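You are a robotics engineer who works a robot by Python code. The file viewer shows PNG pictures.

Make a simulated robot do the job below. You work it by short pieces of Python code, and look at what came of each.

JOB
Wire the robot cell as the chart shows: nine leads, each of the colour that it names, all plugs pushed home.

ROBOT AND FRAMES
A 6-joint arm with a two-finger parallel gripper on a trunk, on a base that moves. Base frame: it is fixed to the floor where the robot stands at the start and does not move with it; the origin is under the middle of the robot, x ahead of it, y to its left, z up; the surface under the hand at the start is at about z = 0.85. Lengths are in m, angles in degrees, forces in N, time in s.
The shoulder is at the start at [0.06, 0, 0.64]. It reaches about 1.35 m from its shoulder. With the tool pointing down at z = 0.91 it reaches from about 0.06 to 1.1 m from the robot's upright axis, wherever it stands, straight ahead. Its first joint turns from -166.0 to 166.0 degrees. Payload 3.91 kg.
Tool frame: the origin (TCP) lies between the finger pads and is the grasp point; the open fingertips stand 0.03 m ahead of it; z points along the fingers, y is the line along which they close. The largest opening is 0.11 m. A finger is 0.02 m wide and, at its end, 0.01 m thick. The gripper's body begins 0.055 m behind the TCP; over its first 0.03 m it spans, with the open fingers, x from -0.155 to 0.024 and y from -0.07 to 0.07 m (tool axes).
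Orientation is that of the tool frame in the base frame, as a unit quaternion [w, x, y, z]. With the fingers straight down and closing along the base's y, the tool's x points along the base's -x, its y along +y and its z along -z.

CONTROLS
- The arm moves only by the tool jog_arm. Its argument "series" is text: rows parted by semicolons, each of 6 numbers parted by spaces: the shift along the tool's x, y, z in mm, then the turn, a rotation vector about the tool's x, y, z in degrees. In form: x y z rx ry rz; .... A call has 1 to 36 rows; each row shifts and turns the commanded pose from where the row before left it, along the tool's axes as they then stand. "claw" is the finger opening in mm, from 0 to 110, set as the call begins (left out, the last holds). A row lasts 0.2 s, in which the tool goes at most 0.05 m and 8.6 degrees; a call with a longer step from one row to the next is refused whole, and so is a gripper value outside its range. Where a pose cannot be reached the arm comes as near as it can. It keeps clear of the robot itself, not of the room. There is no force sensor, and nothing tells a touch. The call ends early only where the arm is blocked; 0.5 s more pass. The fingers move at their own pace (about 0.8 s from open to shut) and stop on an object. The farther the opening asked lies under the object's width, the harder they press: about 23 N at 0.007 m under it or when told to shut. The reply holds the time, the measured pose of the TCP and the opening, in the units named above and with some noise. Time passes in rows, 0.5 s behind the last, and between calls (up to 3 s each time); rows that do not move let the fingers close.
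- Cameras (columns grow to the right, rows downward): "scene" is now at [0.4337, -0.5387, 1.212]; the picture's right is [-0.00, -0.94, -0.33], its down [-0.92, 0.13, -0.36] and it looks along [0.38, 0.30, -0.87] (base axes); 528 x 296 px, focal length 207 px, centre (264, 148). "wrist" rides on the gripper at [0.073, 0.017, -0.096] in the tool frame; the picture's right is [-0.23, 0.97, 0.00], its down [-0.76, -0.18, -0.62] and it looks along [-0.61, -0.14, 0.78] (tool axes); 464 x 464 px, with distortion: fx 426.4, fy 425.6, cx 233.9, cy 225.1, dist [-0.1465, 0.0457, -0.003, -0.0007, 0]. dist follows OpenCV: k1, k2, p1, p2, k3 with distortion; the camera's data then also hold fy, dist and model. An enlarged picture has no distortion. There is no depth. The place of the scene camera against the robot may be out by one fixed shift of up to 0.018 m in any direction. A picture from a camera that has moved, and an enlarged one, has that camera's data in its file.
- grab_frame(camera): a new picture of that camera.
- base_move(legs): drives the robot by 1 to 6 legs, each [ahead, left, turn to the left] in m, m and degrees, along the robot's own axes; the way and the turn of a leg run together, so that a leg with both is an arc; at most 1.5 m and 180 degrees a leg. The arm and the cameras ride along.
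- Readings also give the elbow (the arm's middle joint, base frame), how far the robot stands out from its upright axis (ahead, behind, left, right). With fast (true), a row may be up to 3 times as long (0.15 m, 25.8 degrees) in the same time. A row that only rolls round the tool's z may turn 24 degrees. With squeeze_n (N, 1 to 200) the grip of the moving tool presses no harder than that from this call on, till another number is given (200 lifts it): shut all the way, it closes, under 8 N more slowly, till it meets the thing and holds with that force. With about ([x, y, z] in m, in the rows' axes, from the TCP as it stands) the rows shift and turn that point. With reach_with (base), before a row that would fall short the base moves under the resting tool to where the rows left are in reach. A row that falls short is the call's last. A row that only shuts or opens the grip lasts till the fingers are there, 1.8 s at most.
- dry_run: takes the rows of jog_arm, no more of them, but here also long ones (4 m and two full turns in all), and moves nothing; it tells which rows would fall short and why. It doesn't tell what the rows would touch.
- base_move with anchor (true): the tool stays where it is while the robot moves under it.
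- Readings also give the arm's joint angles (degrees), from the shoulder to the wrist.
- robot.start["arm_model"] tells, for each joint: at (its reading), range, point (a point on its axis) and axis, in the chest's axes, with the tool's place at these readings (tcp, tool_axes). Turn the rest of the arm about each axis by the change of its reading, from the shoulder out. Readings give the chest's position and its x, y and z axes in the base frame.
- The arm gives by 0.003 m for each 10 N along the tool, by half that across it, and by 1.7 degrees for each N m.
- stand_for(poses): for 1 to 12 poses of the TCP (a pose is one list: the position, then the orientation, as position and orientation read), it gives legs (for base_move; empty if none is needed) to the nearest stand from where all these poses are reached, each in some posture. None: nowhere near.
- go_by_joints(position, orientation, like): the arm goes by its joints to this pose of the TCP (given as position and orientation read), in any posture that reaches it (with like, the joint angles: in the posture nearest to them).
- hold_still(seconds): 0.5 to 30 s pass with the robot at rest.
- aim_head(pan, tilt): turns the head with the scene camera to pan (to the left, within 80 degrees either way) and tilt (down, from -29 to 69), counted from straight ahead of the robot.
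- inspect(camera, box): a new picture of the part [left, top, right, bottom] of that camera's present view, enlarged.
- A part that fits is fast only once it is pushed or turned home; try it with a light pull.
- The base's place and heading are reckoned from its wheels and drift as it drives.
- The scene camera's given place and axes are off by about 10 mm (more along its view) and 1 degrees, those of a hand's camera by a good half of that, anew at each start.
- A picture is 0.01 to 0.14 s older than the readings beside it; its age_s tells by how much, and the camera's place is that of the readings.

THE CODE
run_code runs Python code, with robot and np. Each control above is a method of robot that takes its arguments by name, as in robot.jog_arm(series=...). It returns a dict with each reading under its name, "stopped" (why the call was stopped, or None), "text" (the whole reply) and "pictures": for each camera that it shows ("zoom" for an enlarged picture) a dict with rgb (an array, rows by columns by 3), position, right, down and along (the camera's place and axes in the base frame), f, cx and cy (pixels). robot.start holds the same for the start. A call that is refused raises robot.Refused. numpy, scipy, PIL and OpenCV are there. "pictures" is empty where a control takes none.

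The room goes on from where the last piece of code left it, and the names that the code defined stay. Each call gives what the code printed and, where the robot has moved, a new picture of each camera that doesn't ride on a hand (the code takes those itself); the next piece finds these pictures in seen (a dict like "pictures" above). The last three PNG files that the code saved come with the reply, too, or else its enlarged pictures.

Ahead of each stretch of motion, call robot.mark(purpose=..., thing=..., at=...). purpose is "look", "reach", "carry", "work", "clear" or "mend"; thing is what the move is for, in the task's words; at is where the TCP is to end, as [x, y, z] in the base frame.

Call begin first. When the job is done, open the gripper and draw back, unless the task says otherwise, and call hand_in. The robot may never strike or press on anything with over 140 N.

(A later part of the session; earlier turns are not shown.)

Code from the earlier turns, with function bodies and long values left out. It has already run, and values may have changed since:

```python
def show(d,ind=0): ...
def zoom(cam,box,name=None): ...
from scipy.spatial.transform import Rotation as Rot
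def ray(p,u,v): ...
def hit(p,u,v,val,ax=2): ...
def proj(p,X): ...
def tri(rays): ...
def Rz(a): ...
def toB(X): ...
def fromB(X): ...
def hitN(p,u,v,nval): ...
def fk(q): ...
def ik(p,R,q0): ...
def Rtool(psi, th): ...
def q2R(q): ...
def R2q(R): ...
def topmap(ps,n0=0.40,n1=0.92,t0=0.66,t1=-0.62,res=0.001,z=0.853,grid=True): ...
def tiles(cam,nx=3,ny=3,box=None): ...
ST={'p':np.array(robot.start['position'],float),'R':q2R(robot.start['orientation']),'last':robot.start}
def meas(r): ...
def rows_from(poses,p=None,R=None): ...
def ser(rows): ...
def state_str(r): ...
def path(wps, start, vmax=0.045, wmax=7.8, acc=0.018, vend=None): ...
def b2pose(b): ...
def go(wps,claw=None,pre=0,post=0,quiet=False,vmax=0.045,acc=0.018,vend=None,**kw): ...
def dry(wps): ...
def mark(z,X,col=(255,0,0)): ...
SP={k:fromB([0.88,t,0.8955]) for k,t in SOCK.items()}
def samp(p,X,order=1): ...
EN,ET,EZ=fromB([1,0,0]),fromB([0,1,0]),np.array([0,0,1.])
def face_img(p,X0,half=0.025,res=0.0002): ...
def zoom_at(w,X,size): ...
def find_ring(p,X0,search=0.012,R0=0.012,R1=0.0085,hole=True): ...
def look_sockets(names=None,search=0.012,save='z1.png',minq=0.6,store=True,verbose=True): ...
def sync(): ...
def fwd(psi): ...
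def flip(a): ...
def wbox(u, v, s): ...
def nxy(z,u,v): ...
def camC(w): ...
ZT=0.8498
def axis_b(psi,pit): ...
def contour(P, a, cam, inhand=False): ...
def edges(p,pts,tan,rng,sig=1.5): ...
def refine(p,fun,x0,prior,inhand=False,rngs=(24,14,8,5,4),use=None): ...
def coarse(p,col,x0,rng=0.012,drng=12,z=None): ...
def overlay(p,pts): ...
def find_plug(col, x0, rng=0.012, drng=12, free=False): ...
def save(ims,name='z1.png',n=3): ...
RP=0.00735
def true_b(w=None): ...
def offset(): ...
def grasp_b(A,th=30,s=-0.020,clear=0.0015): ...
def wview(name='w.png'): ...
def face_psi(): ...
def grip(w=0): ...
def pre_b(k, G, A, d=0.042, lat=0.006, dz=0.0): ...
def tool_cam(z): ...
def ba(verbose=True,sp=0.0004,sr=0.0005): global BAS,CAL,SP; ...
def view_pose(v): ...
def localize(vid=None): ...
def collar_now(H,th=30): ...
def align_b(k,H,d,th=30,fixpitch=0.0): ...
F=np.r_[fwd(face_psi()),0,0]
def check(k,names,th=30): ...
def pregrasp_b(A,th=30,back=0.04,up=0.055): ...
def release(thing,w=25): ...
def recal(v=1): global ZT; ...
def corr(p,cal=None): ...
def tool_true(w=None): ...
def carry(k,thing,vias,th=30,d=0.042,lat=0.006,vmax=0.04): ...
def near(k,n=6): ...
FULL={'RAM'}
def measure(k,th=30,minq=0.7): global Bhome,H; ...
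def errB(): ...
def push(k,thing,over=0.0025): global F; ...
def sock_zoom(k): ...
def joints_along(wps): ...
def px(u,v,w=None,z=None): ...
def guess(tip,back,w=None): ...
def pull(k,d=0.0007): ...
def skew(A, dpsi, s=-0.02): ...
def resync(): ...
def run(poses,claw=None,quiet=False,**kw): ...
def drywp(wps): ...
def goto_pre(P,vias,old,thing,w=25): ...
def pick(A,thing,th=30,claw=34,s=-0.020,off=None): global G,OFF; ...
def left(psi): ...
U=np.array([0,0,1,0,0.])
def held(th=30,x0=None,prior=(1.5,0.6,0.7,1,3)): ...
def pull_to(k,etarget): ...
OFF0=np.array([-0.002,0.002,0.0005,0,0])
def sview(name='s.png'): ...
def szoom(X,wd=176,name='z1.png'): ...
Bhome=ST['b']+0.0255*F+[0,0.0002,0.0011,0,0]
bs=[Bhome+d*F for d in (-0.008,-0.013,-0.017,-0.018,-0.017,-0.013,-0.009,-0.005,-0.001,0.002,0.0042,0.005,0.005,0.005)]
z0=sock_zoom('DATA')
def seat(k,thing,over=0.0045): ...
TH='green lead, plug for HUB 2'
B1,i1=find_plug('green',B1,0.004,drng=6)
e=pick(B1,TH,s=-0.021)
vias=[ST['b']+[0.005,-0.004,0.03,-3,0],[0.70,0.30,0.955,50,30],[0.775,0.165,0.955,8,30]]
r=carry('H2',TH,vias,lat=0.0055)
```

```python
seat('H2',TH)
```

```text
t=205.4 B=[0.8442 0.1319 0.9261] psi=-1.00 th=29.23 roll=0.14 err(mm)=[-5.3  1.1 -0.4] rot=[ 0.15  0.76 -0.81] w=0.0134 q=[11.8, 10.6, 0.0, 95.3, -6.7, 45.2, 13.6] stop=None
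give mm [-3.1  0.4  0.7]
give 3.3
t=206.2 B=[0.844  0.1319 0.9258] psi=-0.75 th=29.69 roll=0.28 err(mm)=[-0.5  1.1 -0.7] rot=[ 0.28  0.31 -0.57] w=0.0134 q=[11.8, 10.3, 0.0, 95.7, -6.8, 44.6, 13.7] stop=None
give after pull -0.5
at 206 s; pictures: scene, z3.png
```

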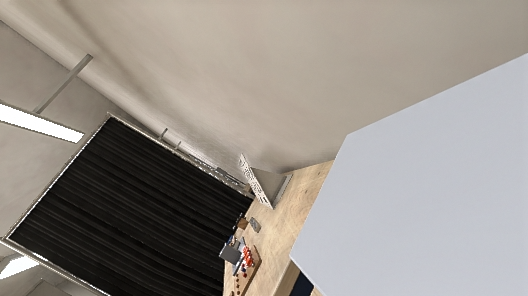

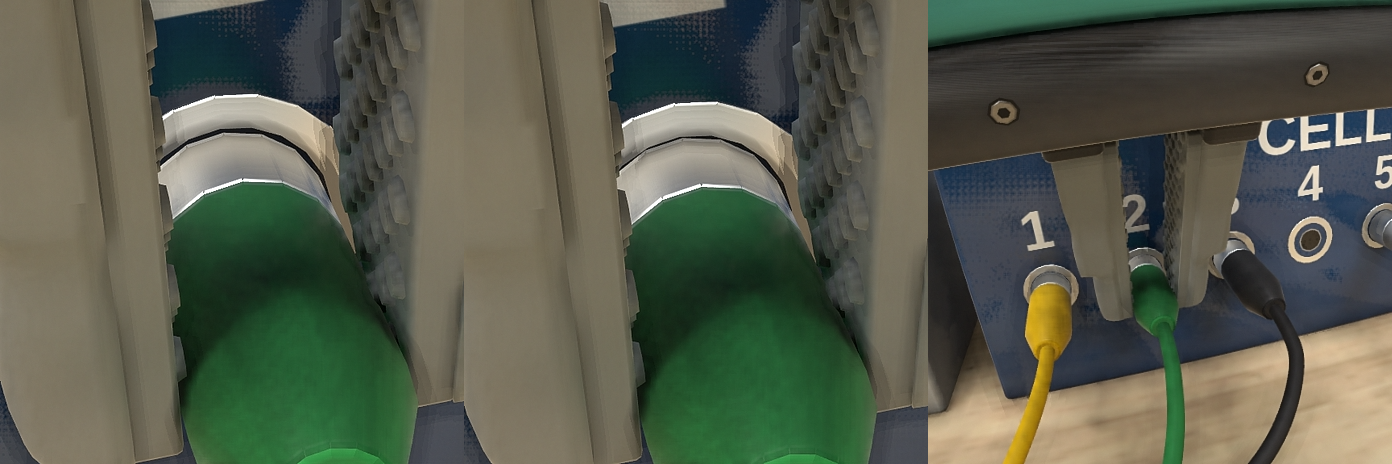

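```python
FULL.add('H2')
TH='grey lead, plug for TOWER LAMP'
G1=np.array([0.697,0.048,67.])
w=goto_pre(pregrasp_b(G1,th=34,back=0.045,up=0.06),[[0.76,0.06,0.968,25,31]],'green lead, plug in HUB 2',TH,w=23)
```

```text
rows 12 qmin [ 12.  -0.   0.  95.  -7.  45. -93.] qmax [ 36.  10.   0. 107.  36.  71.  13.] max step [ 3.  3.  0.  3.  8.  4. 15.]
every row is in reach
t=210.4 B=[ 0.6669 -0.0211  0.9423] psi=66.55 th=33.97 roll=0.12 err(mm)=[-2.5  2.7 -0.1] rot=[ 0.02  0.12 -0.45] w=0.0226 q=[35.8, -0.1, 0.0, 107.4, 36.0, 70.9, -93.0] stop=None
at 210 s; pictures: scene, w.png
```

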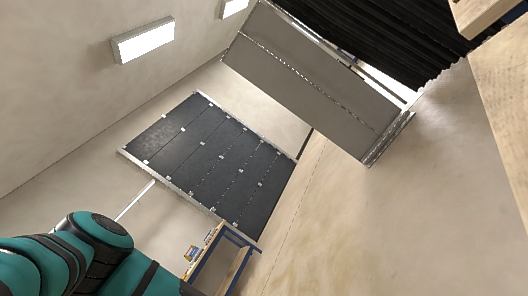

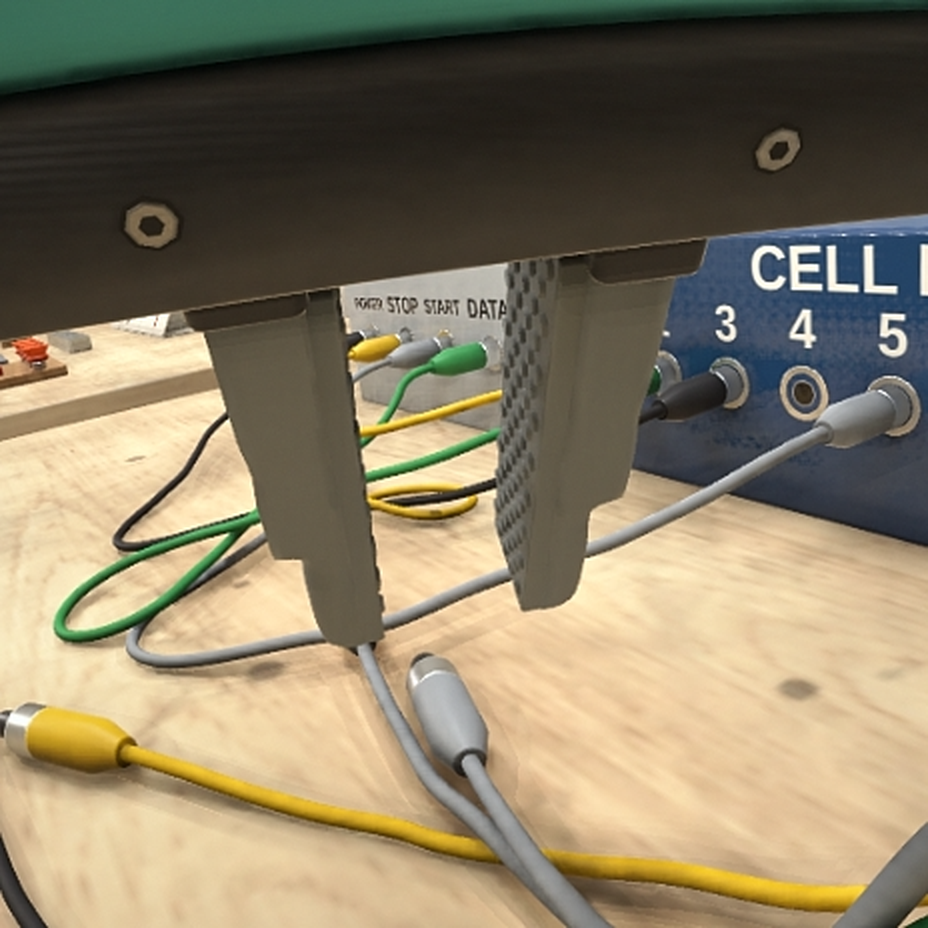

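```python
G1=guess((422,657),(470,762)); G1,i1=find_plug('grey',G1,0.003,drng=6); _,i2=find_plug('grey',G1,0,free=True)
for uv in [(365,655),(378,690),(400,730),(425,770),(450,797)]:
    X=px(*uv,z=ZT+0.0021); print(np.round(Rz(-G1[2])@np.r_[X[:2]-G1[:2],0]*1e3,1))
wc=corr(robot.grab_frame(camera='wrist')['pictures']['wrist'])
zs=[flip(zoom_at(wc,SP[k]-0.01*EN,78)['rgb']) for k in ('H5','H3','DATA')]
save([i1,i2,flip(zoom('wrist',wbox(420,700,130))['rgb'])]+zs)
```

```text
guess [0.6997 0.0551] 70.8 len 0.0539
grey collar [699.71  55.74  71.16   0.     0.  ] coarse 0.94 fit 0.71 {0: 1.8, 1: 0.5, 2: 0.4, 3: 1.2, 4: 0.5, 5: 1.3, 6: 2.2}
grey collar [699.06  54.45  71.21   1.05   1.25] coarse 1.0 fit 0.9 {0: 0.4, 1: 0.3, 2: 0.1, 3: 1.1, 4: 0.6, 5: 0.4, 6: 0.5}
[32.8 14.6  0. ]
[10.6 14.3  0. ]
[-11.9  12.2   0. ]
[-31.4   9.7   0. ]
[-43.7   6.6   0. ]
at 210 s; pictures: z1.png
```

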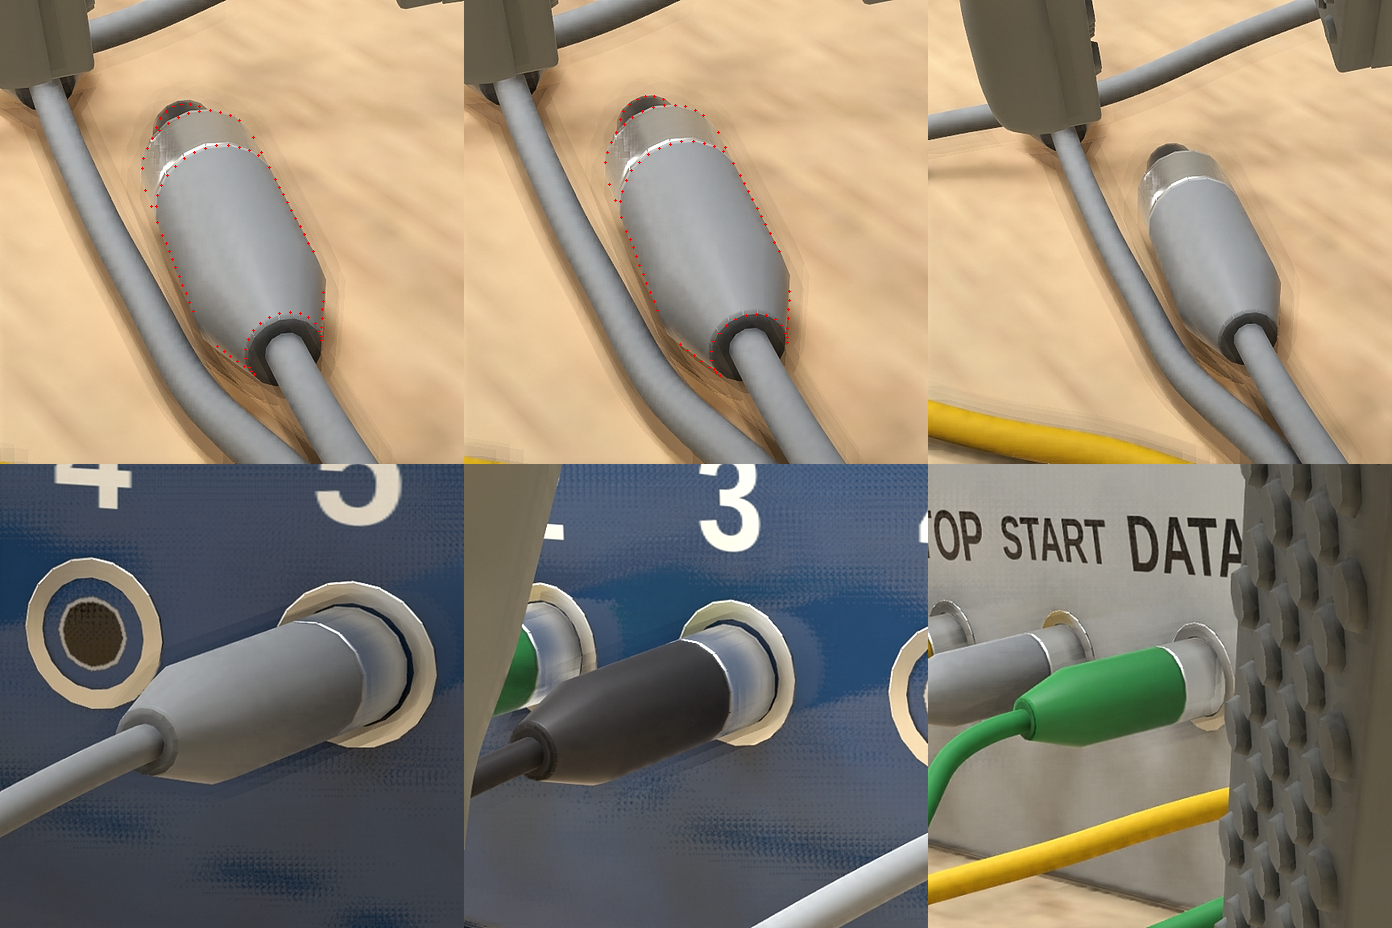

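```python
G1=np.array([0.6994,0.0551,71.2])
OFF=offset()+[0,0,0.0002,0,0]; print(OFF)
G=grasp_b(G1,34,s=-0.021); f5=np.r_[fwd(G[3]),0,0]; l5=np.r_[left(G[3]),0,0]
Gf=G-0.0135*l5
robot.mark(purpose='reach',thing=TH,at=list(fromB(Gf[:3])))
r=go([G-OFF-0.005*f5+0.02*U,G-OFF+0.0046*U,G-OFF-0.007*l5+0.004*U,Gf-OFF+0.0035*U,Gf-OFF],vmax=0.014,acc=0.008,vend=0.0015)
print(np.round((true_b()-Gf)*[1e3,1e3,1e3,1,1],2))
w=wview()
```

```text
[-0.0027  0.0026  0.0003 -0.3414  0.0723]
t=213.2 B=[0.701  0.0199 0.8834] psi=71.25 th=33.98 roll=0.40 err(mm)=[-3.6  1.9  0.8] rot=[ 0.17  0.36 -0.29] w=0.0226 q=[31.3, 4.6, 0.0, 108.3, 37.1, 66.6, -96.4] stop=None
[-0.82 -0.7   0.5  -0.13  0.02]
at 213 s; pictures: scene, w.png
```

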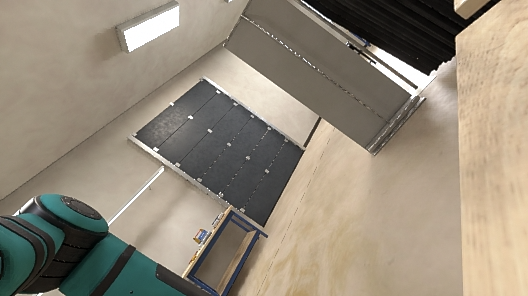

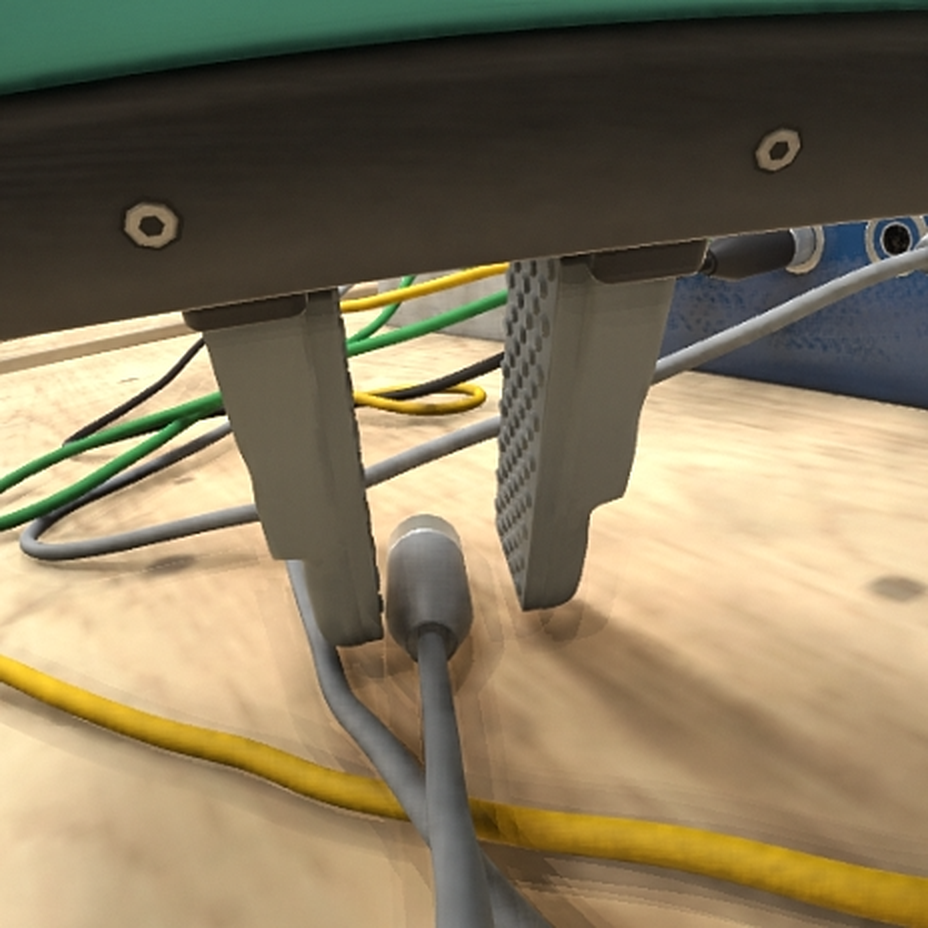

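```python
r=grip(0)
assert 0.0125<r['grip_width']<0.0148
wp=[ST['b']+[0.0,-0.004,0.03,-1,0],[0.715,-0.04,0.99,58,34],[0.725,-0.20,1.09,35,34],[0.725,-0.36,1.20,15,34],[0.715,-0.44,1.29,8,34]]
joints_along(wp); t=drywp(wp); print(t); assert 'every row' in t
robot.mark(purpose='carry',thing=TH,at=list(fromB(wp[-1][:3])))
r=go(wp,vmax=0.028,acc=0.012,vend=0.006)
robot.mark(purpose='look',thing='grey lead, its trailing cable',at=list(fromB(wp[-1][:3])))
r=robot.aim_head(pan=35,tilt=12); ST['last']=r; print(r['head pan, tilt'],r['stopped'])
z=szoom([0.70,-0.12,0.88],240)
```

```text
t=214.1 B=[0.7008 0.0201 0.8832] psi=71.16 th=34.05 roll=0.64 err(mm)=[-3.9  2.1  0.6] rot=[ 0.32  0.57 -0.38] w=0.0138 q=[31.3, 4.7, 0.0, 108.3, 37.2, 66.9, -96.3] stop=None
rows 17 qmin [ 31.   3.   0.  43.  25.  67. -96.] qmax [ 62.  21.   0. 107.  37.  92. -43.] max step [3. 3. 0. 8. 1. 4. 6.]
every row is in reach
t=220.7 B=[ 0.7106 -0.4389  1.2877] psi=7.84 th=33.82 roll=0.16 err(mm)=[-4.4  1.1 -2.3] rot=[ 0.13  0.2  -0.16] w=0.0134 q=[62.5, 19.7, 0.0, 44.6, 25.2, 91.9, -43.2] stop=None
[34.9, 11.9] None
at 222 s; pictures: scene, z1.png
```

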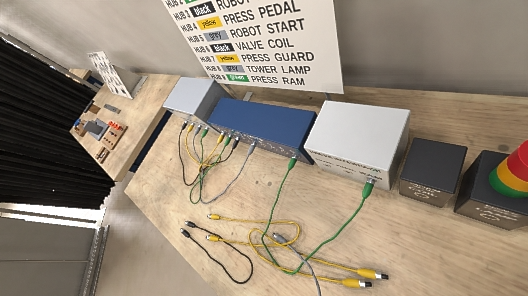

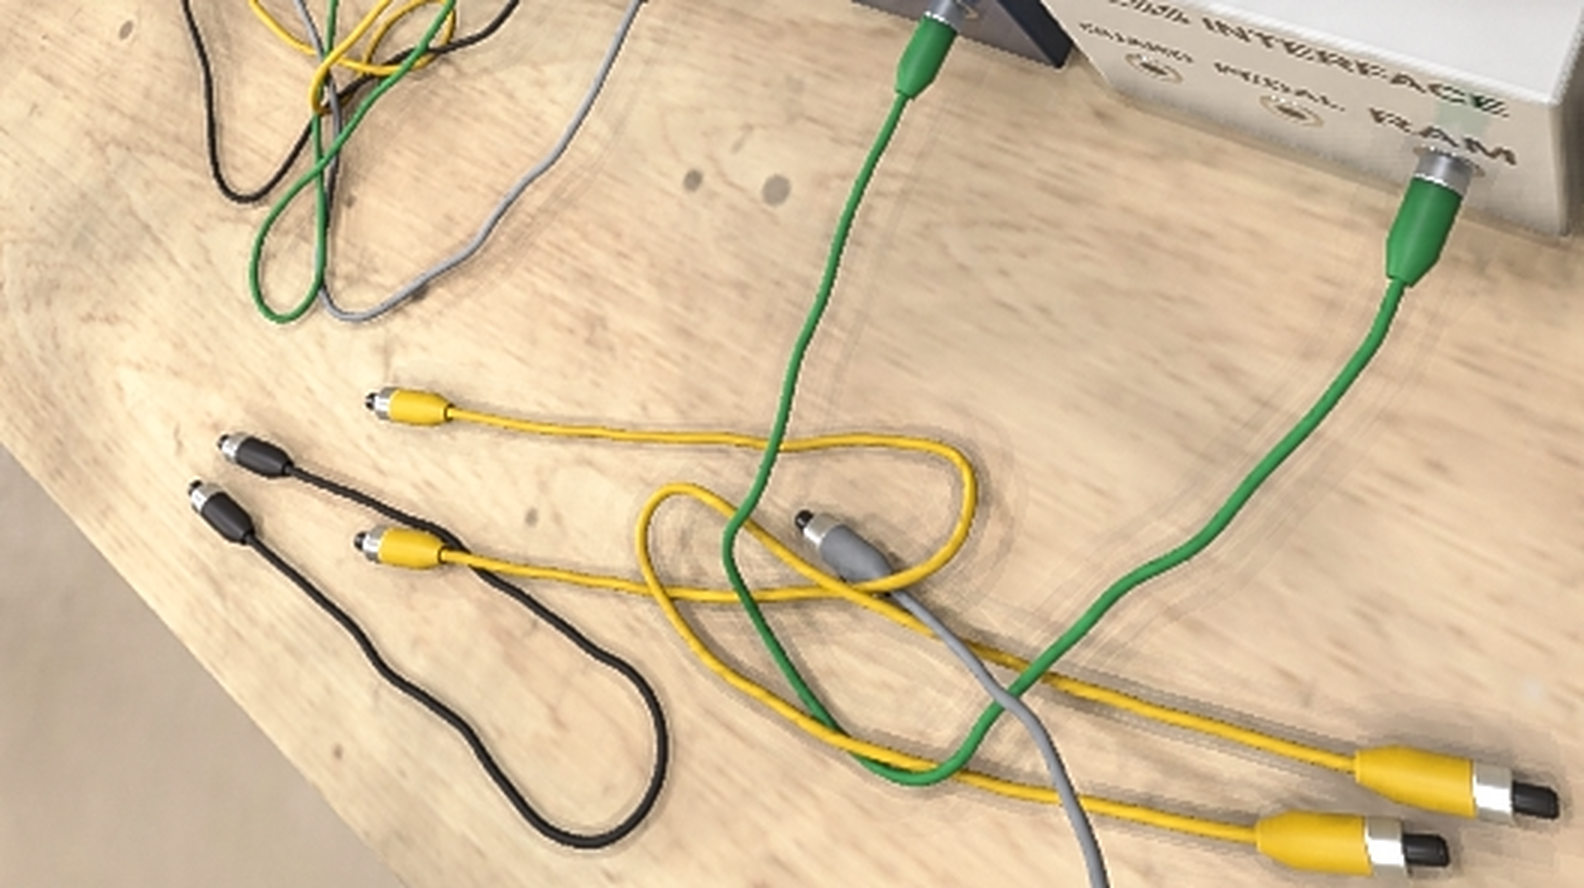

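```python
wp=[[0.66,-0.41,1.40,2,42],[0.61,-0.41,1.47,-8,47]]
joints_along(wp); t=drywp(wp); print(t); assert 'every row' in t
robot.mark(purpose='carry',thing=TH,at=list(fromB(wp[-1][:3])))
r=go(wp,vmax=0.02,acc=0.01,vend=0.006,post=2)
z=szoom([0.68,-0.2,0.88],240)
```

```text
rows 8 qmin [ 62.  17.   0.  28.  25.  92. -43.] qmax [ 66.  21.   0.  43.  28.  94. -26.] max step [1. 1. 0. 4. 1. 1. 4.]
every row is in reach
t=225.5 B=[ 0.6063 -0.4093  1.4691] psi=-7.95 th=46.69 roll=0.14 err(mm)=[-3.7  0.7 -0.9] rot=[0.18 0.29 0.05] w=0.0134 q=[66.6, 16.3, 0.0, 29.2, 26.4, 93.9, -25.8] stop=None
at 226 s; pictures: scene, z1.png
```

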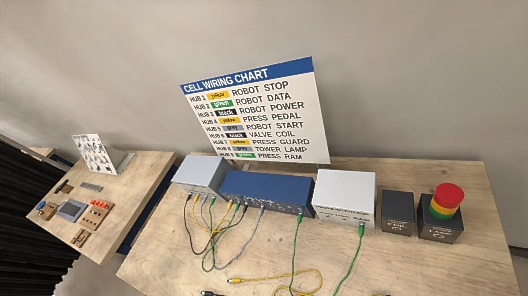

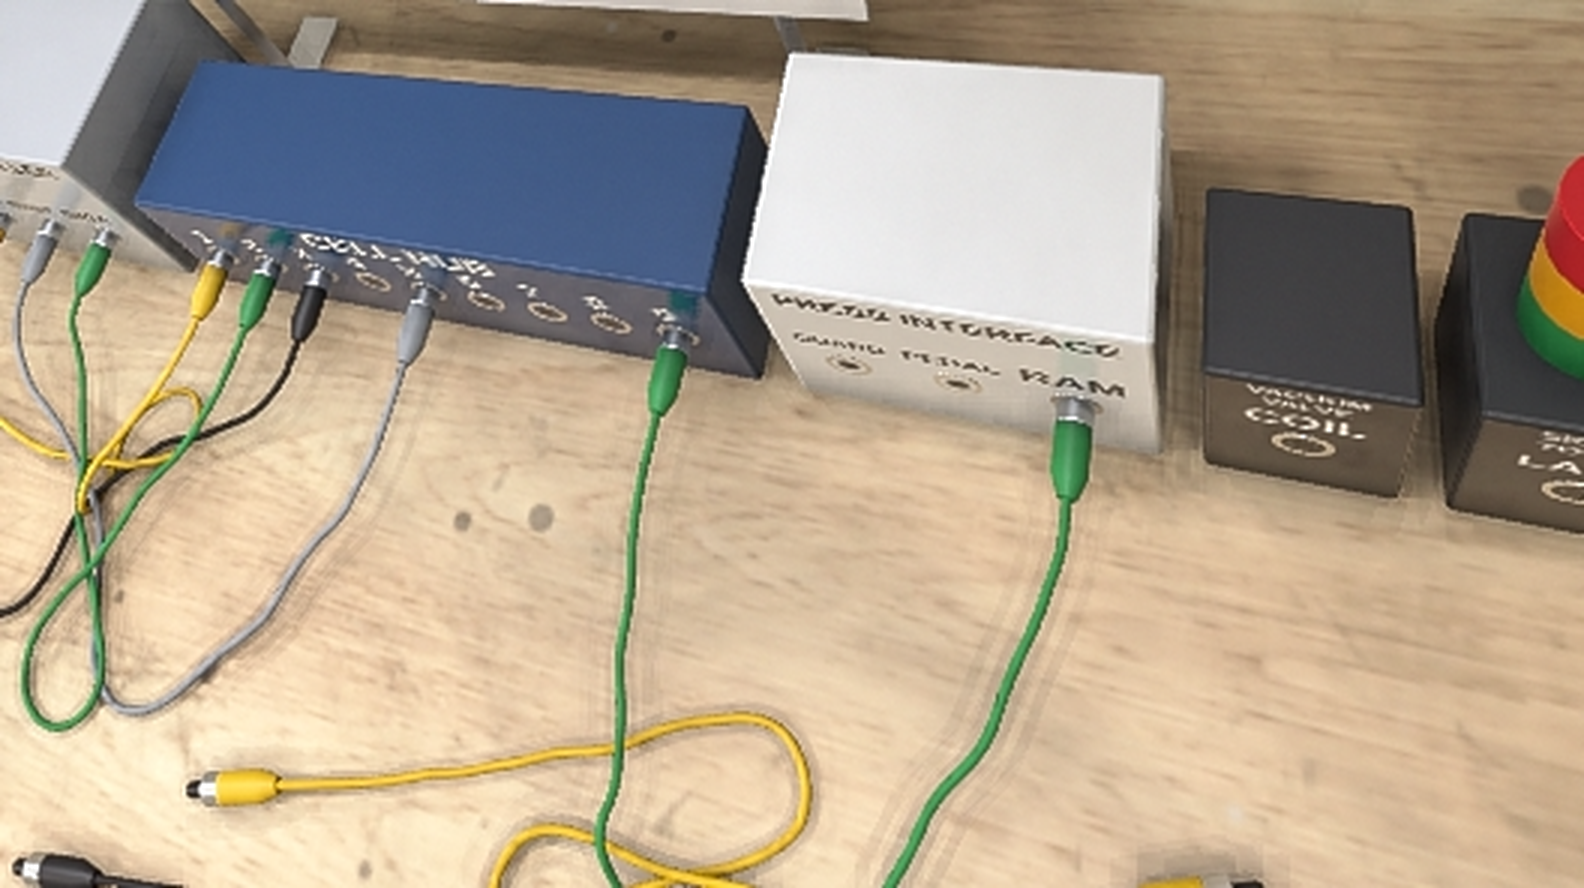

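```python
Sn=robot.grab_frame(camera='scene')['pictures']['scene']; pn,Rn=meas(ST['last'])
po=fromB([0.7106,-0.4389,1.2877]); Ro=Rtool(7.84,33.82); M=Ro@Rn.T
So=dict(Sn); So['position']=po+M@(Sn['position']-pn)
for k in('right','down','along'): So[k]=M@Sn[k]
u,v=proj(So,fromB([0.70,-0.12,0.88]))[0]; wd=240; h=wd*296/528; u=np.clip(u,wd/2,528-wd/2); v=np.clip(v,h/2,296-h/2)
def old(U_,V_,z=ZT+RP): return toB(hit(So,u+(U_-792)/1584*wd,v+(V_-444)/888*h,z))
for nm,uv in dict(YR1tip=(1560,800),YR1back=(1355,765),YR2tip=(1450,850),YR2back=(1255,832),Atip=(915,780),YM1tip=(367,401),YM1back=(450,411),YM2tip=(355,541),YM2back=(443,554),BD1tip=(220,440),BD1back=(292,468),BD2tip=(192,485),BD2back=(250,540),BDloop=(590,845),BDr=(663,740),YRloop=(643,530),YMloop=(968,490)).items(): print(nm,old(*uv))
print('H9 collar',old(945,8,0.899),'now YM1 tip',toB(hit(z,188/3,790/3,ZT+RP)),'YR1 tip',toB(hit(z,1262/3,890/3,ZT+RP)))
print('edge',toB(hit(Sn,482,162,ZT)),toB(hit(Sn,527,285,ZT)))
```

```text
YR1tip [ 0.7168 -0.3671  0.8583]
YR1back [ 0.6977 -0.3185  0.8583]
YR2tip [ 0.6905 -0.3467  0.8583]
YR2back [ 0.6667 -0.2997  0.8583]
Atip [ 0.6229 -0.2004  0.8583]
YM1tip [0.6197 0.0988 0.8583]
YM1back [0.6367 0.0514 0.8583]
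YM2tip [0.5687 0.0675 0.8583]
YM2back [0.5872 0.0202 0.8583]
BD1tip [0.5652 0.1739 0.8583]
BD1back [0.576  0.1221 0.8583]
BD2tip [0.541  0.1767 0.8583]
BD2back [0.5398 0.1251 0.8583]
BDloop [ 0.5387 -0.0991  0.8583]
BDr [ 0.5832 -0.1092  0.8583]
YRloop [ 0.6406 -0.0644  0.8583]
YMloop [ 0.7138 -0.1798  0.8583]
H9 collar [ 0.8707 -0.115   0.899 ] now YM1 tip [0.6173 0.097  0.8583] YR1 tip [ 0.7147 -0.3634  0.8583]
edge [ 1.1199 -0.5979  0.8509] [ 0.811  -0.6114  0.8509]
at 229 s; pictures: none, as the robot has not moved
```

```python
robot.mark(purpose='carry',thing=TH,at=list(SP['LAMP']-0.072*EN+[0,0,0.025]))
r=robot.aim_head(pan=80,tilt=-10); ST['last']=r
vias=[[0.62,-0.345,1.462,-4,47],[0.622,-0.335,1.425,0,45],[0.61,-0.41,1.33,0,40],[0.62,-0.49,1.22,0,36],[0.68,-0.525,1.10,0,34],[0.745,-0.50,1.0,0,34],[0.78,-0.47,0.95,0,34]]
joints_along(vias); t=drywp(vias); print(t); assert 'every row' in t
r=carry('LAMP',TH,vias,th=34,vmax=0.028)
measure('LAMP',th=34)
```

```text
rows 18 qmin [ 60.   7.   0.  30.  26.  54. -51.] qmax [ 70.  19.   0.  83.  28.  93. -26.] max step [2. 4. 0. 9. 1. 4. 4.]
every row is in reach
t=237.5 B=[ 0.7946 -0.4587  0.9202] psi=-0.84 th=33.69 roll=0.23 err(mm)=[-4.9  3.9 -3.6] rot=[ 0.24  0.31 -0.49] w=0.0134 q=[58.6, 19.4, 0.0, 84.7, 25.8, 50.7, -48.8] stop=None
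LAMP [ 0.85 -0.14] 10.35 7.71 0.83 dep 0.208
COIL [ 0.46 -0.06] 10.32 7.7 1.01 dep 0.196
held candidates [(np.float64(18.1), [37.6, -0.6, -25.4, -1.2, 1.8]), (np.float64(18.0), [37.5, -0.6, -25.3, -1.2, 1.7]), (np.float64(18.0), [37.4, -0.6, -25.3, -1.2, 1.7]), (np.float64(9.4), [29.2, 1.4, -19.2, 1.3, 1.6])]
held [ 37.47  -0.6  -25.33  -1.23   1.74]
localize 2 shift [-0.87 -0.74  0.37] res 0.4
collar-socket mm [-39.16   5.97  -4.53] yaw -1.03 pitch 0.14
at 237 s; pictures: scene, z2.png, z1.png
```

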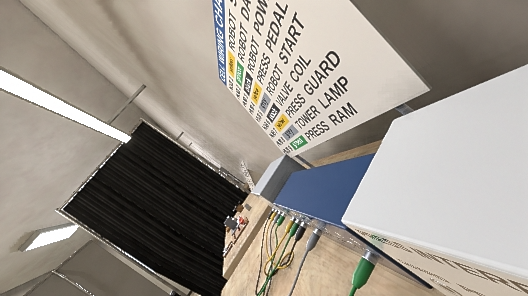

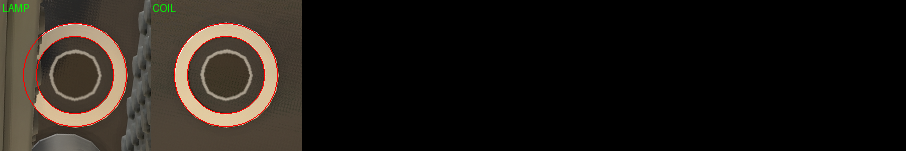

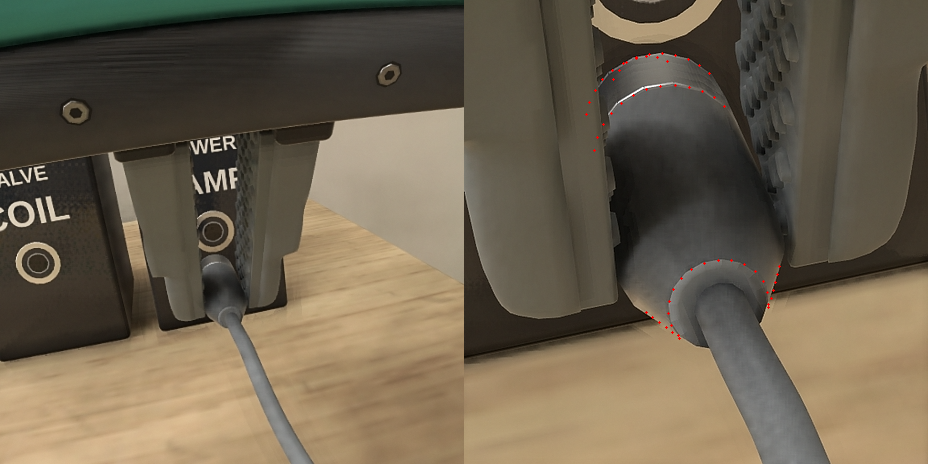

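```python
def seat(k,thing,over=0.0045,free=None):
    free=errB()[0] if free is None else free
    g=push(k,thing,over)
    def give():
        R=meas(ST['last'])[1]; ry=toB(np.degrees(Rot.from_matrix(R@ST['R'].T).as_rotvec()))[1]
        return 0.6*(free-errB()[0])+0.4*(ry-0.1)/0.2
    if give()<3.2: go([ST['b']+(4.5-give())*1e-3*F],vmax=0.003,acc=0.004,post=1)
    g=give(); print('give',round(g,1)); z0=sock_zoom(k)
    if 2.5<g<7:
        go([ST['b']-(g+2.1)*1e-3*F],vmax=0.003,acc=0.004); print('give after pull',round(give(),1))
    else: print('no pull yet')
    save([z0,sock_zoom(k),flip(robot.grab_frame(camera='wrist')['pictures']['wrist']['rgb'])],'z3.png')
seat('LAMP',TH,over=0.0048,free=-4.3)
```

```text
t=239.5 B=[ 0.8312 -0.4657  0.9275] psi=0.17 th=33.27 roll=0.33 err(mm)=[-12.2   3.8  -1.2] rot=[ 0.33  0.73 -0.5 ] w=0.0134 q=[57.4, 23.2, 0.0, 78.4, 24.4, 53.2, -46.9] stop=None
give mm [-7.3 -0.   2.4]
give 6.0
t=240.5 B=[ 0.8325 -0.4658  0.9259] psi=0.19 th=34.26 roll=0.15 err(mm)=[-2.8  3.7 -2.8] rot=[ 0.15 -0.26 -0.49] w=0.0134 q=[57.6, 22.8, 0.0, 79.2, 25.6, 52.1, -48.0] stop=None
give after pull -1.6
at 241 s; pictures: scene, z3.png
```

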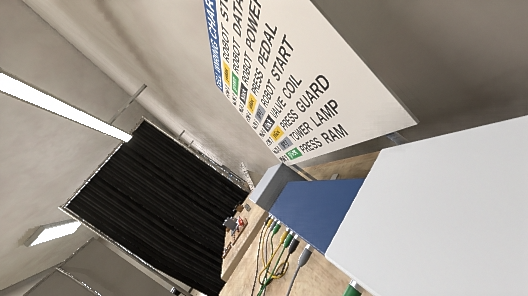

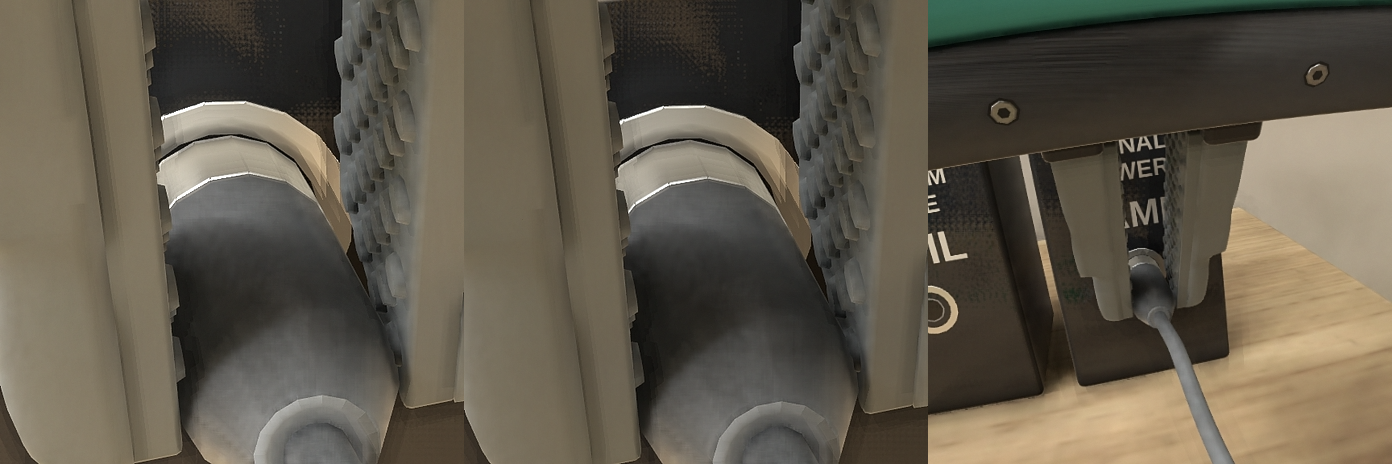

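```python
FULL.add('LAMP'); OFF0=np.array([-0.0035,0.003,-0.0015,0,0])
TH='yellow lead, plug for HUB 7'
YR2=np.array([0.685,-0.336,-63.])
w=goto_pre(pregrasp_b(YR2,back=0.042,up=0.058),[[0.745,-0.41,0.967,-14,32]],'grey lead, plug in TOWER LAMP',TH)
```

```text
rows 12 qmin [ 41.   1.   0.  77. -25.  45. -48.] qmax [ 58.  24.   0. 106.  25.  55.  54.] max step [ 2.  5.  0.  6.  7.  3. 13.]
every row is in reach
t=244.3 B=[ 0.6515 -0.2703  0.9414] psi=-63.46 th=29.85 roll=-0.30 err(mm)=[-4.4  4.8 -1.5] rot=[-0.    0.34 -0.46] w=0.025 q=[41.1, -0.1, 0.0, 106.6, -25.2, 53.6, 54.7] stop=None
at 244 s; pictures: scene, w.png
```

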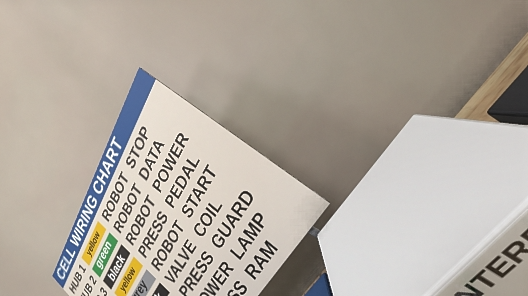

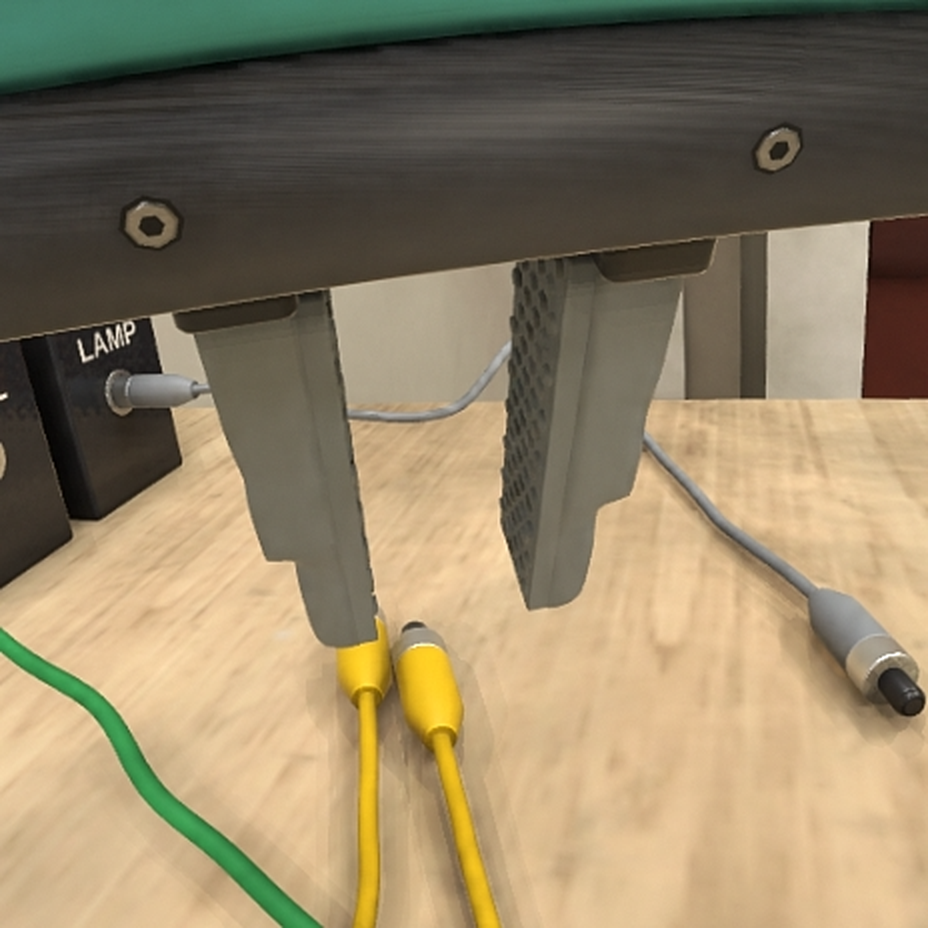

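```python
YR2=guess((414,623),(440,740)); YR2,i1=find_plug('yellow',YR2,0.002,drng=6)
G2=guess((912,700),(815,598))
def rel(X): return np.round(Rz(-YR2[2])@np.r_[X[:2]-YR2[:2],0]*1e3,1)[:2]
print('YR1 back',rel(px(368,698)))
for uv,z_ in [((368,740),.005),((368,790),.003),((368,850),.0025),((366,920),.0025)]: print('YR1 cable',rel(px(*uv,z=ZT+z_)))
for uv,z_ in [((452,780),.005),((468,840),.003),((486,920),.0025)]: print('YR2 cable',rel(px(*uv,z=ZT+z_)))
save([i1,flip(zoom('wrist',wbox(400,720,130))['rgb']),flip(zoom('wrist',wbox(560,420,200))['rgb'])])
```

```text
guess [ 0.6888 -0.3431] -64.9 len 0.0545
yellow collar [ 689.46 -343.48  -64.04    0.      0.  ] coarse 0.95 fit 0.84 {0: 0.6, 1: 0.0, 2: 0.8, 3: 0.0, 4: 0.4, 5: 0.8, 6: 2.0}
guess [ 0.5679 -0.3445] 111.5 len 0.0495
YR1 back [-17.9  15.5]
YR1 cable [-31.8  17. ]
YR1 cable [-47.1  18.6]
YR1 cable [-65.   20.1]
YR1 cable [-83.   22.1]
YR2 cable [-51.6  -0.4]
YR2 cable [-68.4  -0.7]
YR2 cable [-88.9  -0.3]
at 244 s; pictures: z1.png
```

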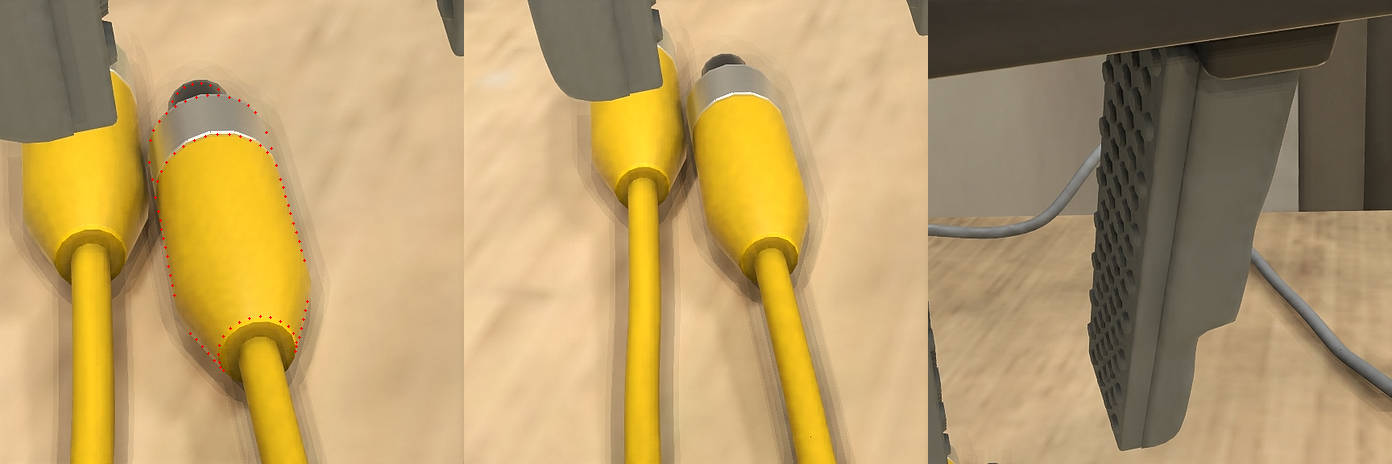

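```python
OFF=offset()+[0,0,0.0002,0,0]; print(OFF)
G=grasp_b(YR2,30,s=-0.023); f5=np.r_[fwd(G[3]),0,0]; l5=np.r_[left(G[3]),0,0]
Gf=G-0.002*l5
robot.mark(purpose='reach',thing=TH,at=list(fromB(Gf[:3])))
r=go([G-OFF-0.040*f5-0.0075*l5+0.018*U,G-OFF-0.035*f5-0.0075*l5+0.0005*U,G-OFF-0.028*f5-0.002*l5,G-OFF-0.014*f5-0.0015*l5,Gf-OFF],vmax=0.014,acc=0.008,vend=0.003)
print(np.round((true_b()-Gf)*[1e3,1e3,1e3,1,1],2))
w=wview()
```

```text
[-0.0046  0.0039 -0.0019 -0.3744 -0.1727]
t=247.3 B=[ 0.6727 -0.3143  0.8833] psi=-63.85 th=29.87 roll=0.14 err(mm)=[-5.3  4.6 -2. ] rot=[ 0.33  0.01 -0.18] w=0.025 q=[44.2, 4.6, 0.0, 107.5, -26.1, 47.2, 55.0] stop=None
[-0.56  0.07  0.1   0.18 -0.18]
at 247 s; pictures: scene, w.png
```

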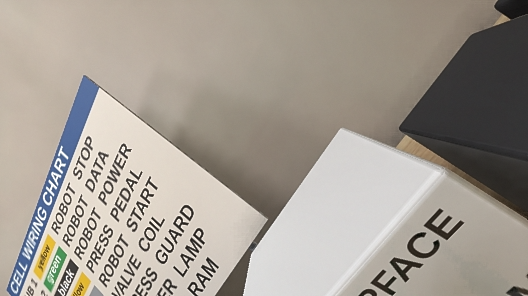

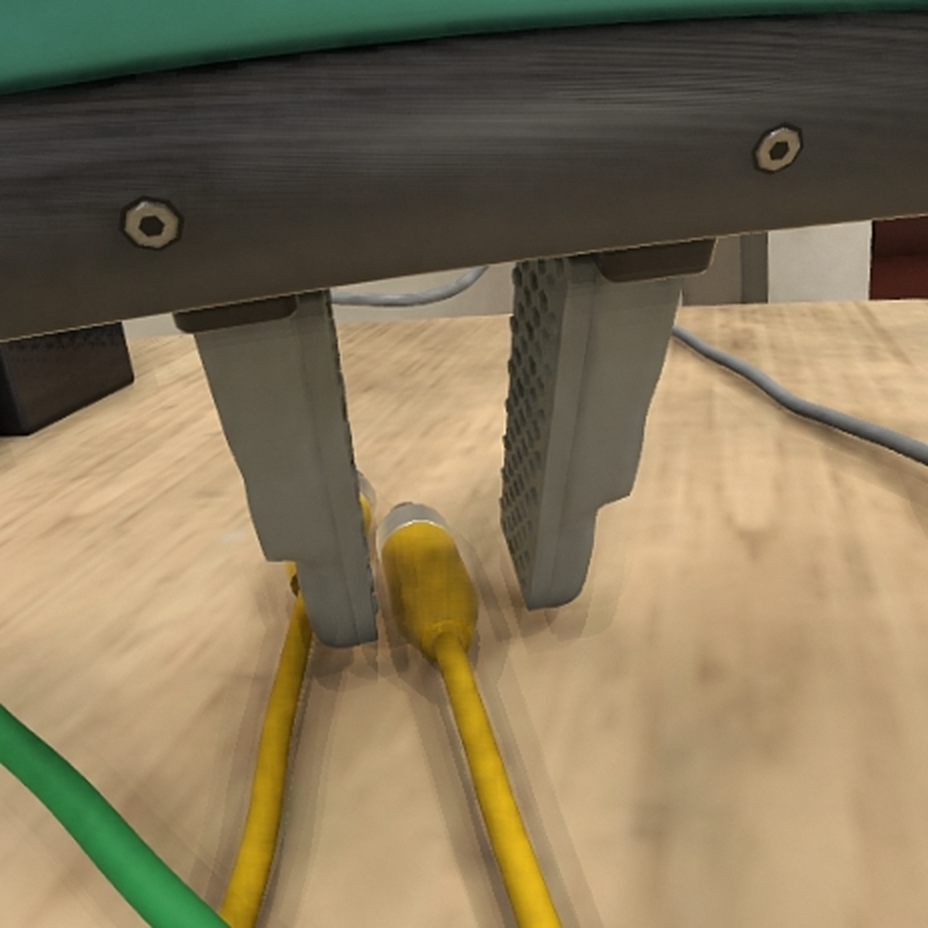

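```python
r=grip(0)
assert 0.0125<r['grip_width']<0.0148
wp=[ST['b']+[-0.003,-0.008,0.03,1,0],[0.66,-0.40,1.02,-42,30],[0.655,-0.46,1.16,-15,30],[0.66,-0.47,1.29,8,30]]
joints_along(wp); t=drywp(wp); print(t); assert 'every row' in t
robot.mark(purpose='carry',thing=TH,at=list(fromB(wp[-1][:3])))
r=go(wp,vmax=0.026,acc=0.012,vend=0.006)
robot.mark(purpose='look',thing='yellow lead, its trailing cable',at=list(fromB(wp[-1][:3])))
r=robot.aim_head(pan=35,tilt=12); ST['last']=r; print(r['head pan, tilt'],r['stopped'])
z=szoom([0.66,-0.17,0.9],260)
```

```text
t=247.9 B=[ 0.6728 -0.3162  0.8845] psi=-63.87 th=29.79 roll=0.06 err(mm)=[-5.2  2.7 -0.8] rot=[ 0.37  0.12 -0.2 ] w=0.0135 q=[44.3, 4.7, 0.0, 107.4, -26.0, 47.3, 54.9] stop=None
rows 13 qmin [ 44.   4.   0.  44. -26.  48. -46.] qmax [ 66.  20.   0. 106.  24.  97.  54.] max step [ 3.  3.  0.  9.  7.  8. 15.]
every row is in reach
t=252.7 B=[ 0.6569 -0.4687  1.2878] psi=7.55 th=29.96 roll=0.39 err(mm)=[-3.1  1.3 -2.2] rot=[ 0.38  0.09 -0.45] w=0.0135 q=[66.4, 18.6, 0.0, 45.3, 23.7, 96.4, -46.0] stop=None
[34.9, 12.1] None
at 254 s; pictures: scene, z1.png
```

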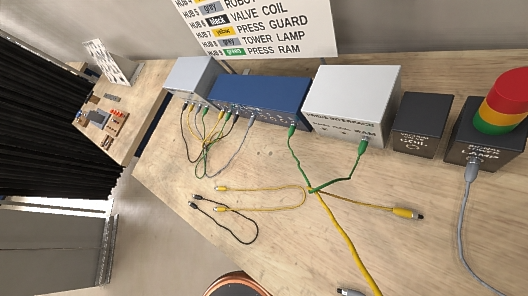

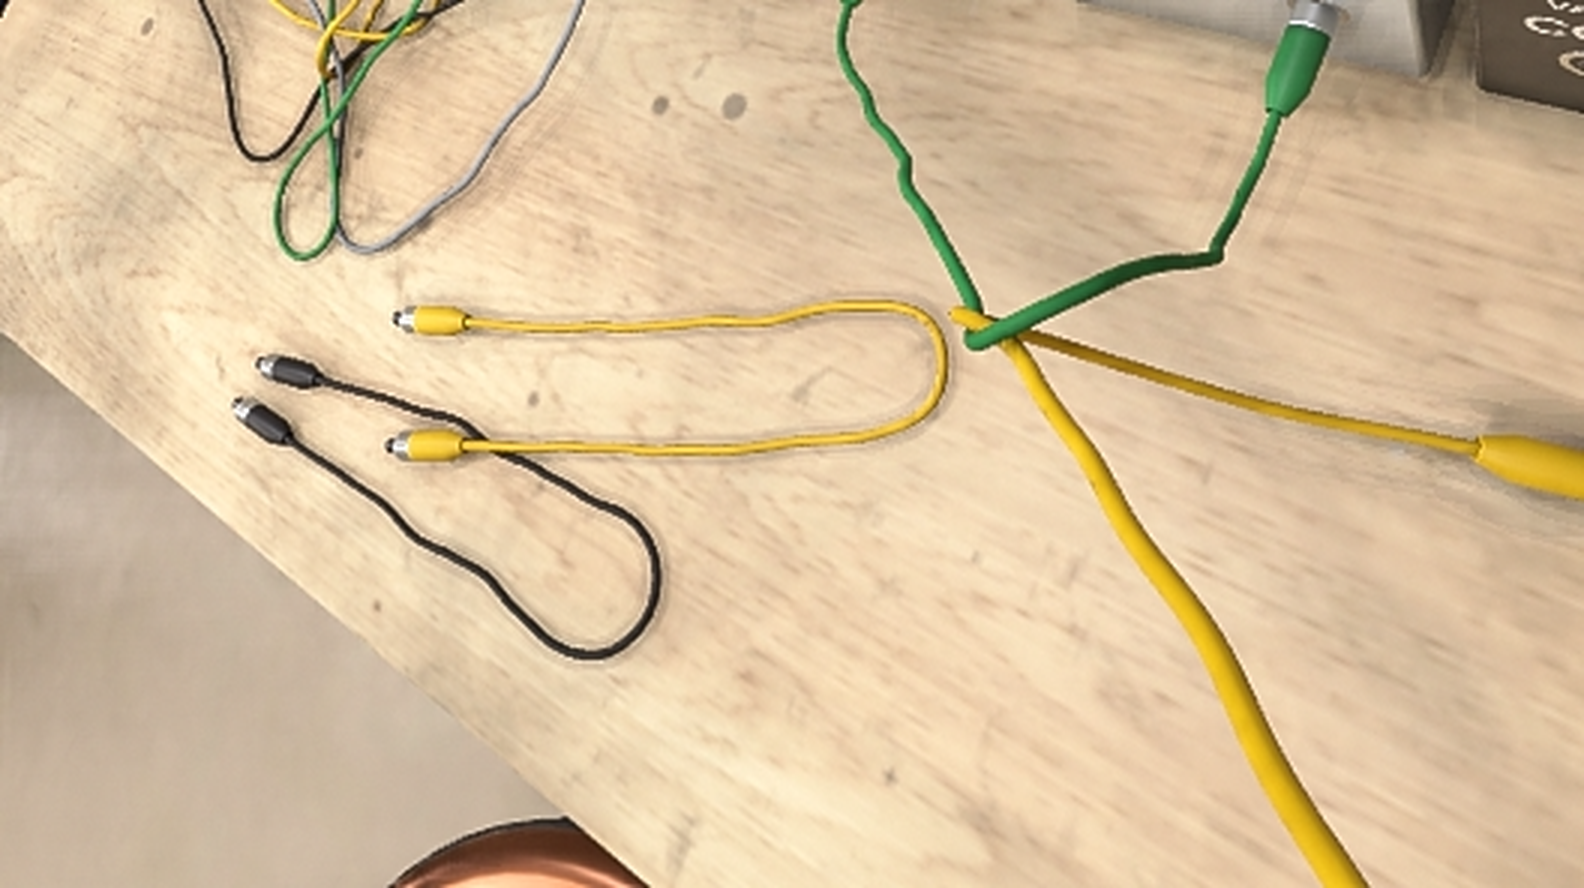

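```python
wp=[[0.57,-0.52,1.38,6,36],[0.46,-0.56,1.44,5,40]]
joints_along(wp); t=drywp(wp); print(t); assert 'every row' in t
robot.mark(purpose='carry',thing=TH,at=list(fromB(wp[-1][:3])))
r=go(wp,vmax=0.02,acc=0.01,vend=0.006)
z=szoom([0.66,-0.3,1.0],240)
```

```text
rows 9 qmin [ 67.  20.   0.   9.  24.  97. -46.] qmax [ 87.  31.   0.  43.  43. 115. -40.] max step [ 3.  5.  0. 12.  4.  6.  3.]
would fall short: row 7, 8 (row 7: joint 5 at its end (1 is at the shoulder); short by 0.018 m and 0.0 degrees; no clear posture reaches the last pose from here; it does with the base 0.0 m ahead and -0.2 to the left; it does with the tool turned by [-22.0, -16.0, -14.0] degrees about the base axes; with reach_with the robot looks for a place from which the rows are in reach)
Traceback (most recent call last):
  File "code99", line 3, in <module>
    joints_along(wp); t=drywp(wp); print(t); assert 'every row' in t
                                                    ^^^^^^^^^^^^^^^^
AssertionError
at 254 s; pictures: scene
```

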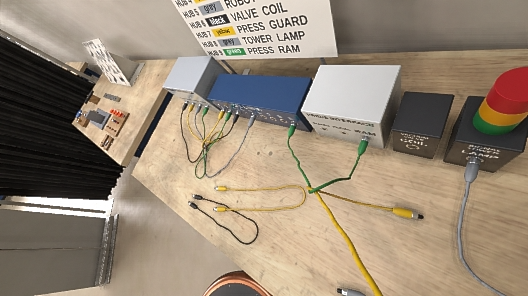

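```python
q=np.array(ST['last']['joint angles'])
for b in [[0.47,-0.55,1.43,-12,46],[0.40,-0.58,1.45,-20,48],[0.36,-0.60,1.47,-30,50],[0.33,-0.62,1.47,-35,50],[0.30,-0.64,1.46,-40,50]]:
    qq,e=ik(*b2pose(np.array(b)),q); print(b,np.round(qq),round(e,3),round(np.linalg.norm(np.array(b[:3])-[0.015,0,0.02]-[0.66,-0.31,1.07]),3))
```

```text
[0.47, -0.55, 1.43, -12, 46] [ 85.  15.   0.  37.  34.  94. -38.] 0.0 0.464
[0.4, -0.58, 1.45, -20, 48] [ 91.  15.   0.  36.  35.  93. -36.] 0.0 0.527
[0.36, -0.6, 1.47, -30, 50] [ 94.  14.   0.  34.  31.  91. -30.] 0.0 0.572
[0.33, -0.62, 1.47, -35, 50] [ 96.  15.   0.  34.  30.  90. -29.] 0.0 0.6
[0.3, -0.64, 1.46, -40, 50] [ 99.  14.   0.  37.  28.  87. -28.] 0.0 0.622
at 254 s; pictures: none, as the robot has not moved
```

```python
wp=[[0.57,-0.52,1.37,0,38],[0.45,-0.56,1.435,-13,46]]
joints_along(wp); t=drywp(wp); print(t); assert 'every row' in t
robot.mark(purpose='carry',thing=TH,at=list(fromB(wp[-1][:3])))
r=go(wp,vmax=0.02,acc=0.01,vend=0.006)
z=szoom([0.68,-0.28,1.0],240)
```

```text
rows 9 qmin [ 67.  16.   0.  35.  24.  96. -46.] qmax [ 86.  20.   0.  43.  35.  99. -38.] max step [3. 1. 0. 3. 2. 1. 1.]
every row is in reach
t=258.5 B=[ 0.4472 -0.5577  1.4337] psi=-13.21 th=45.81 roll=0.06 err(mm)=[-2.8  2.3 -1.3] rot=[ 0.1   0.17 -0.21] w=0.0135 q=[86.8, 14.7, 0.0, 36.8, 34.9, 95.2, -38.6] stop=None
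at 259 s; pictures: scene, z1.png
```

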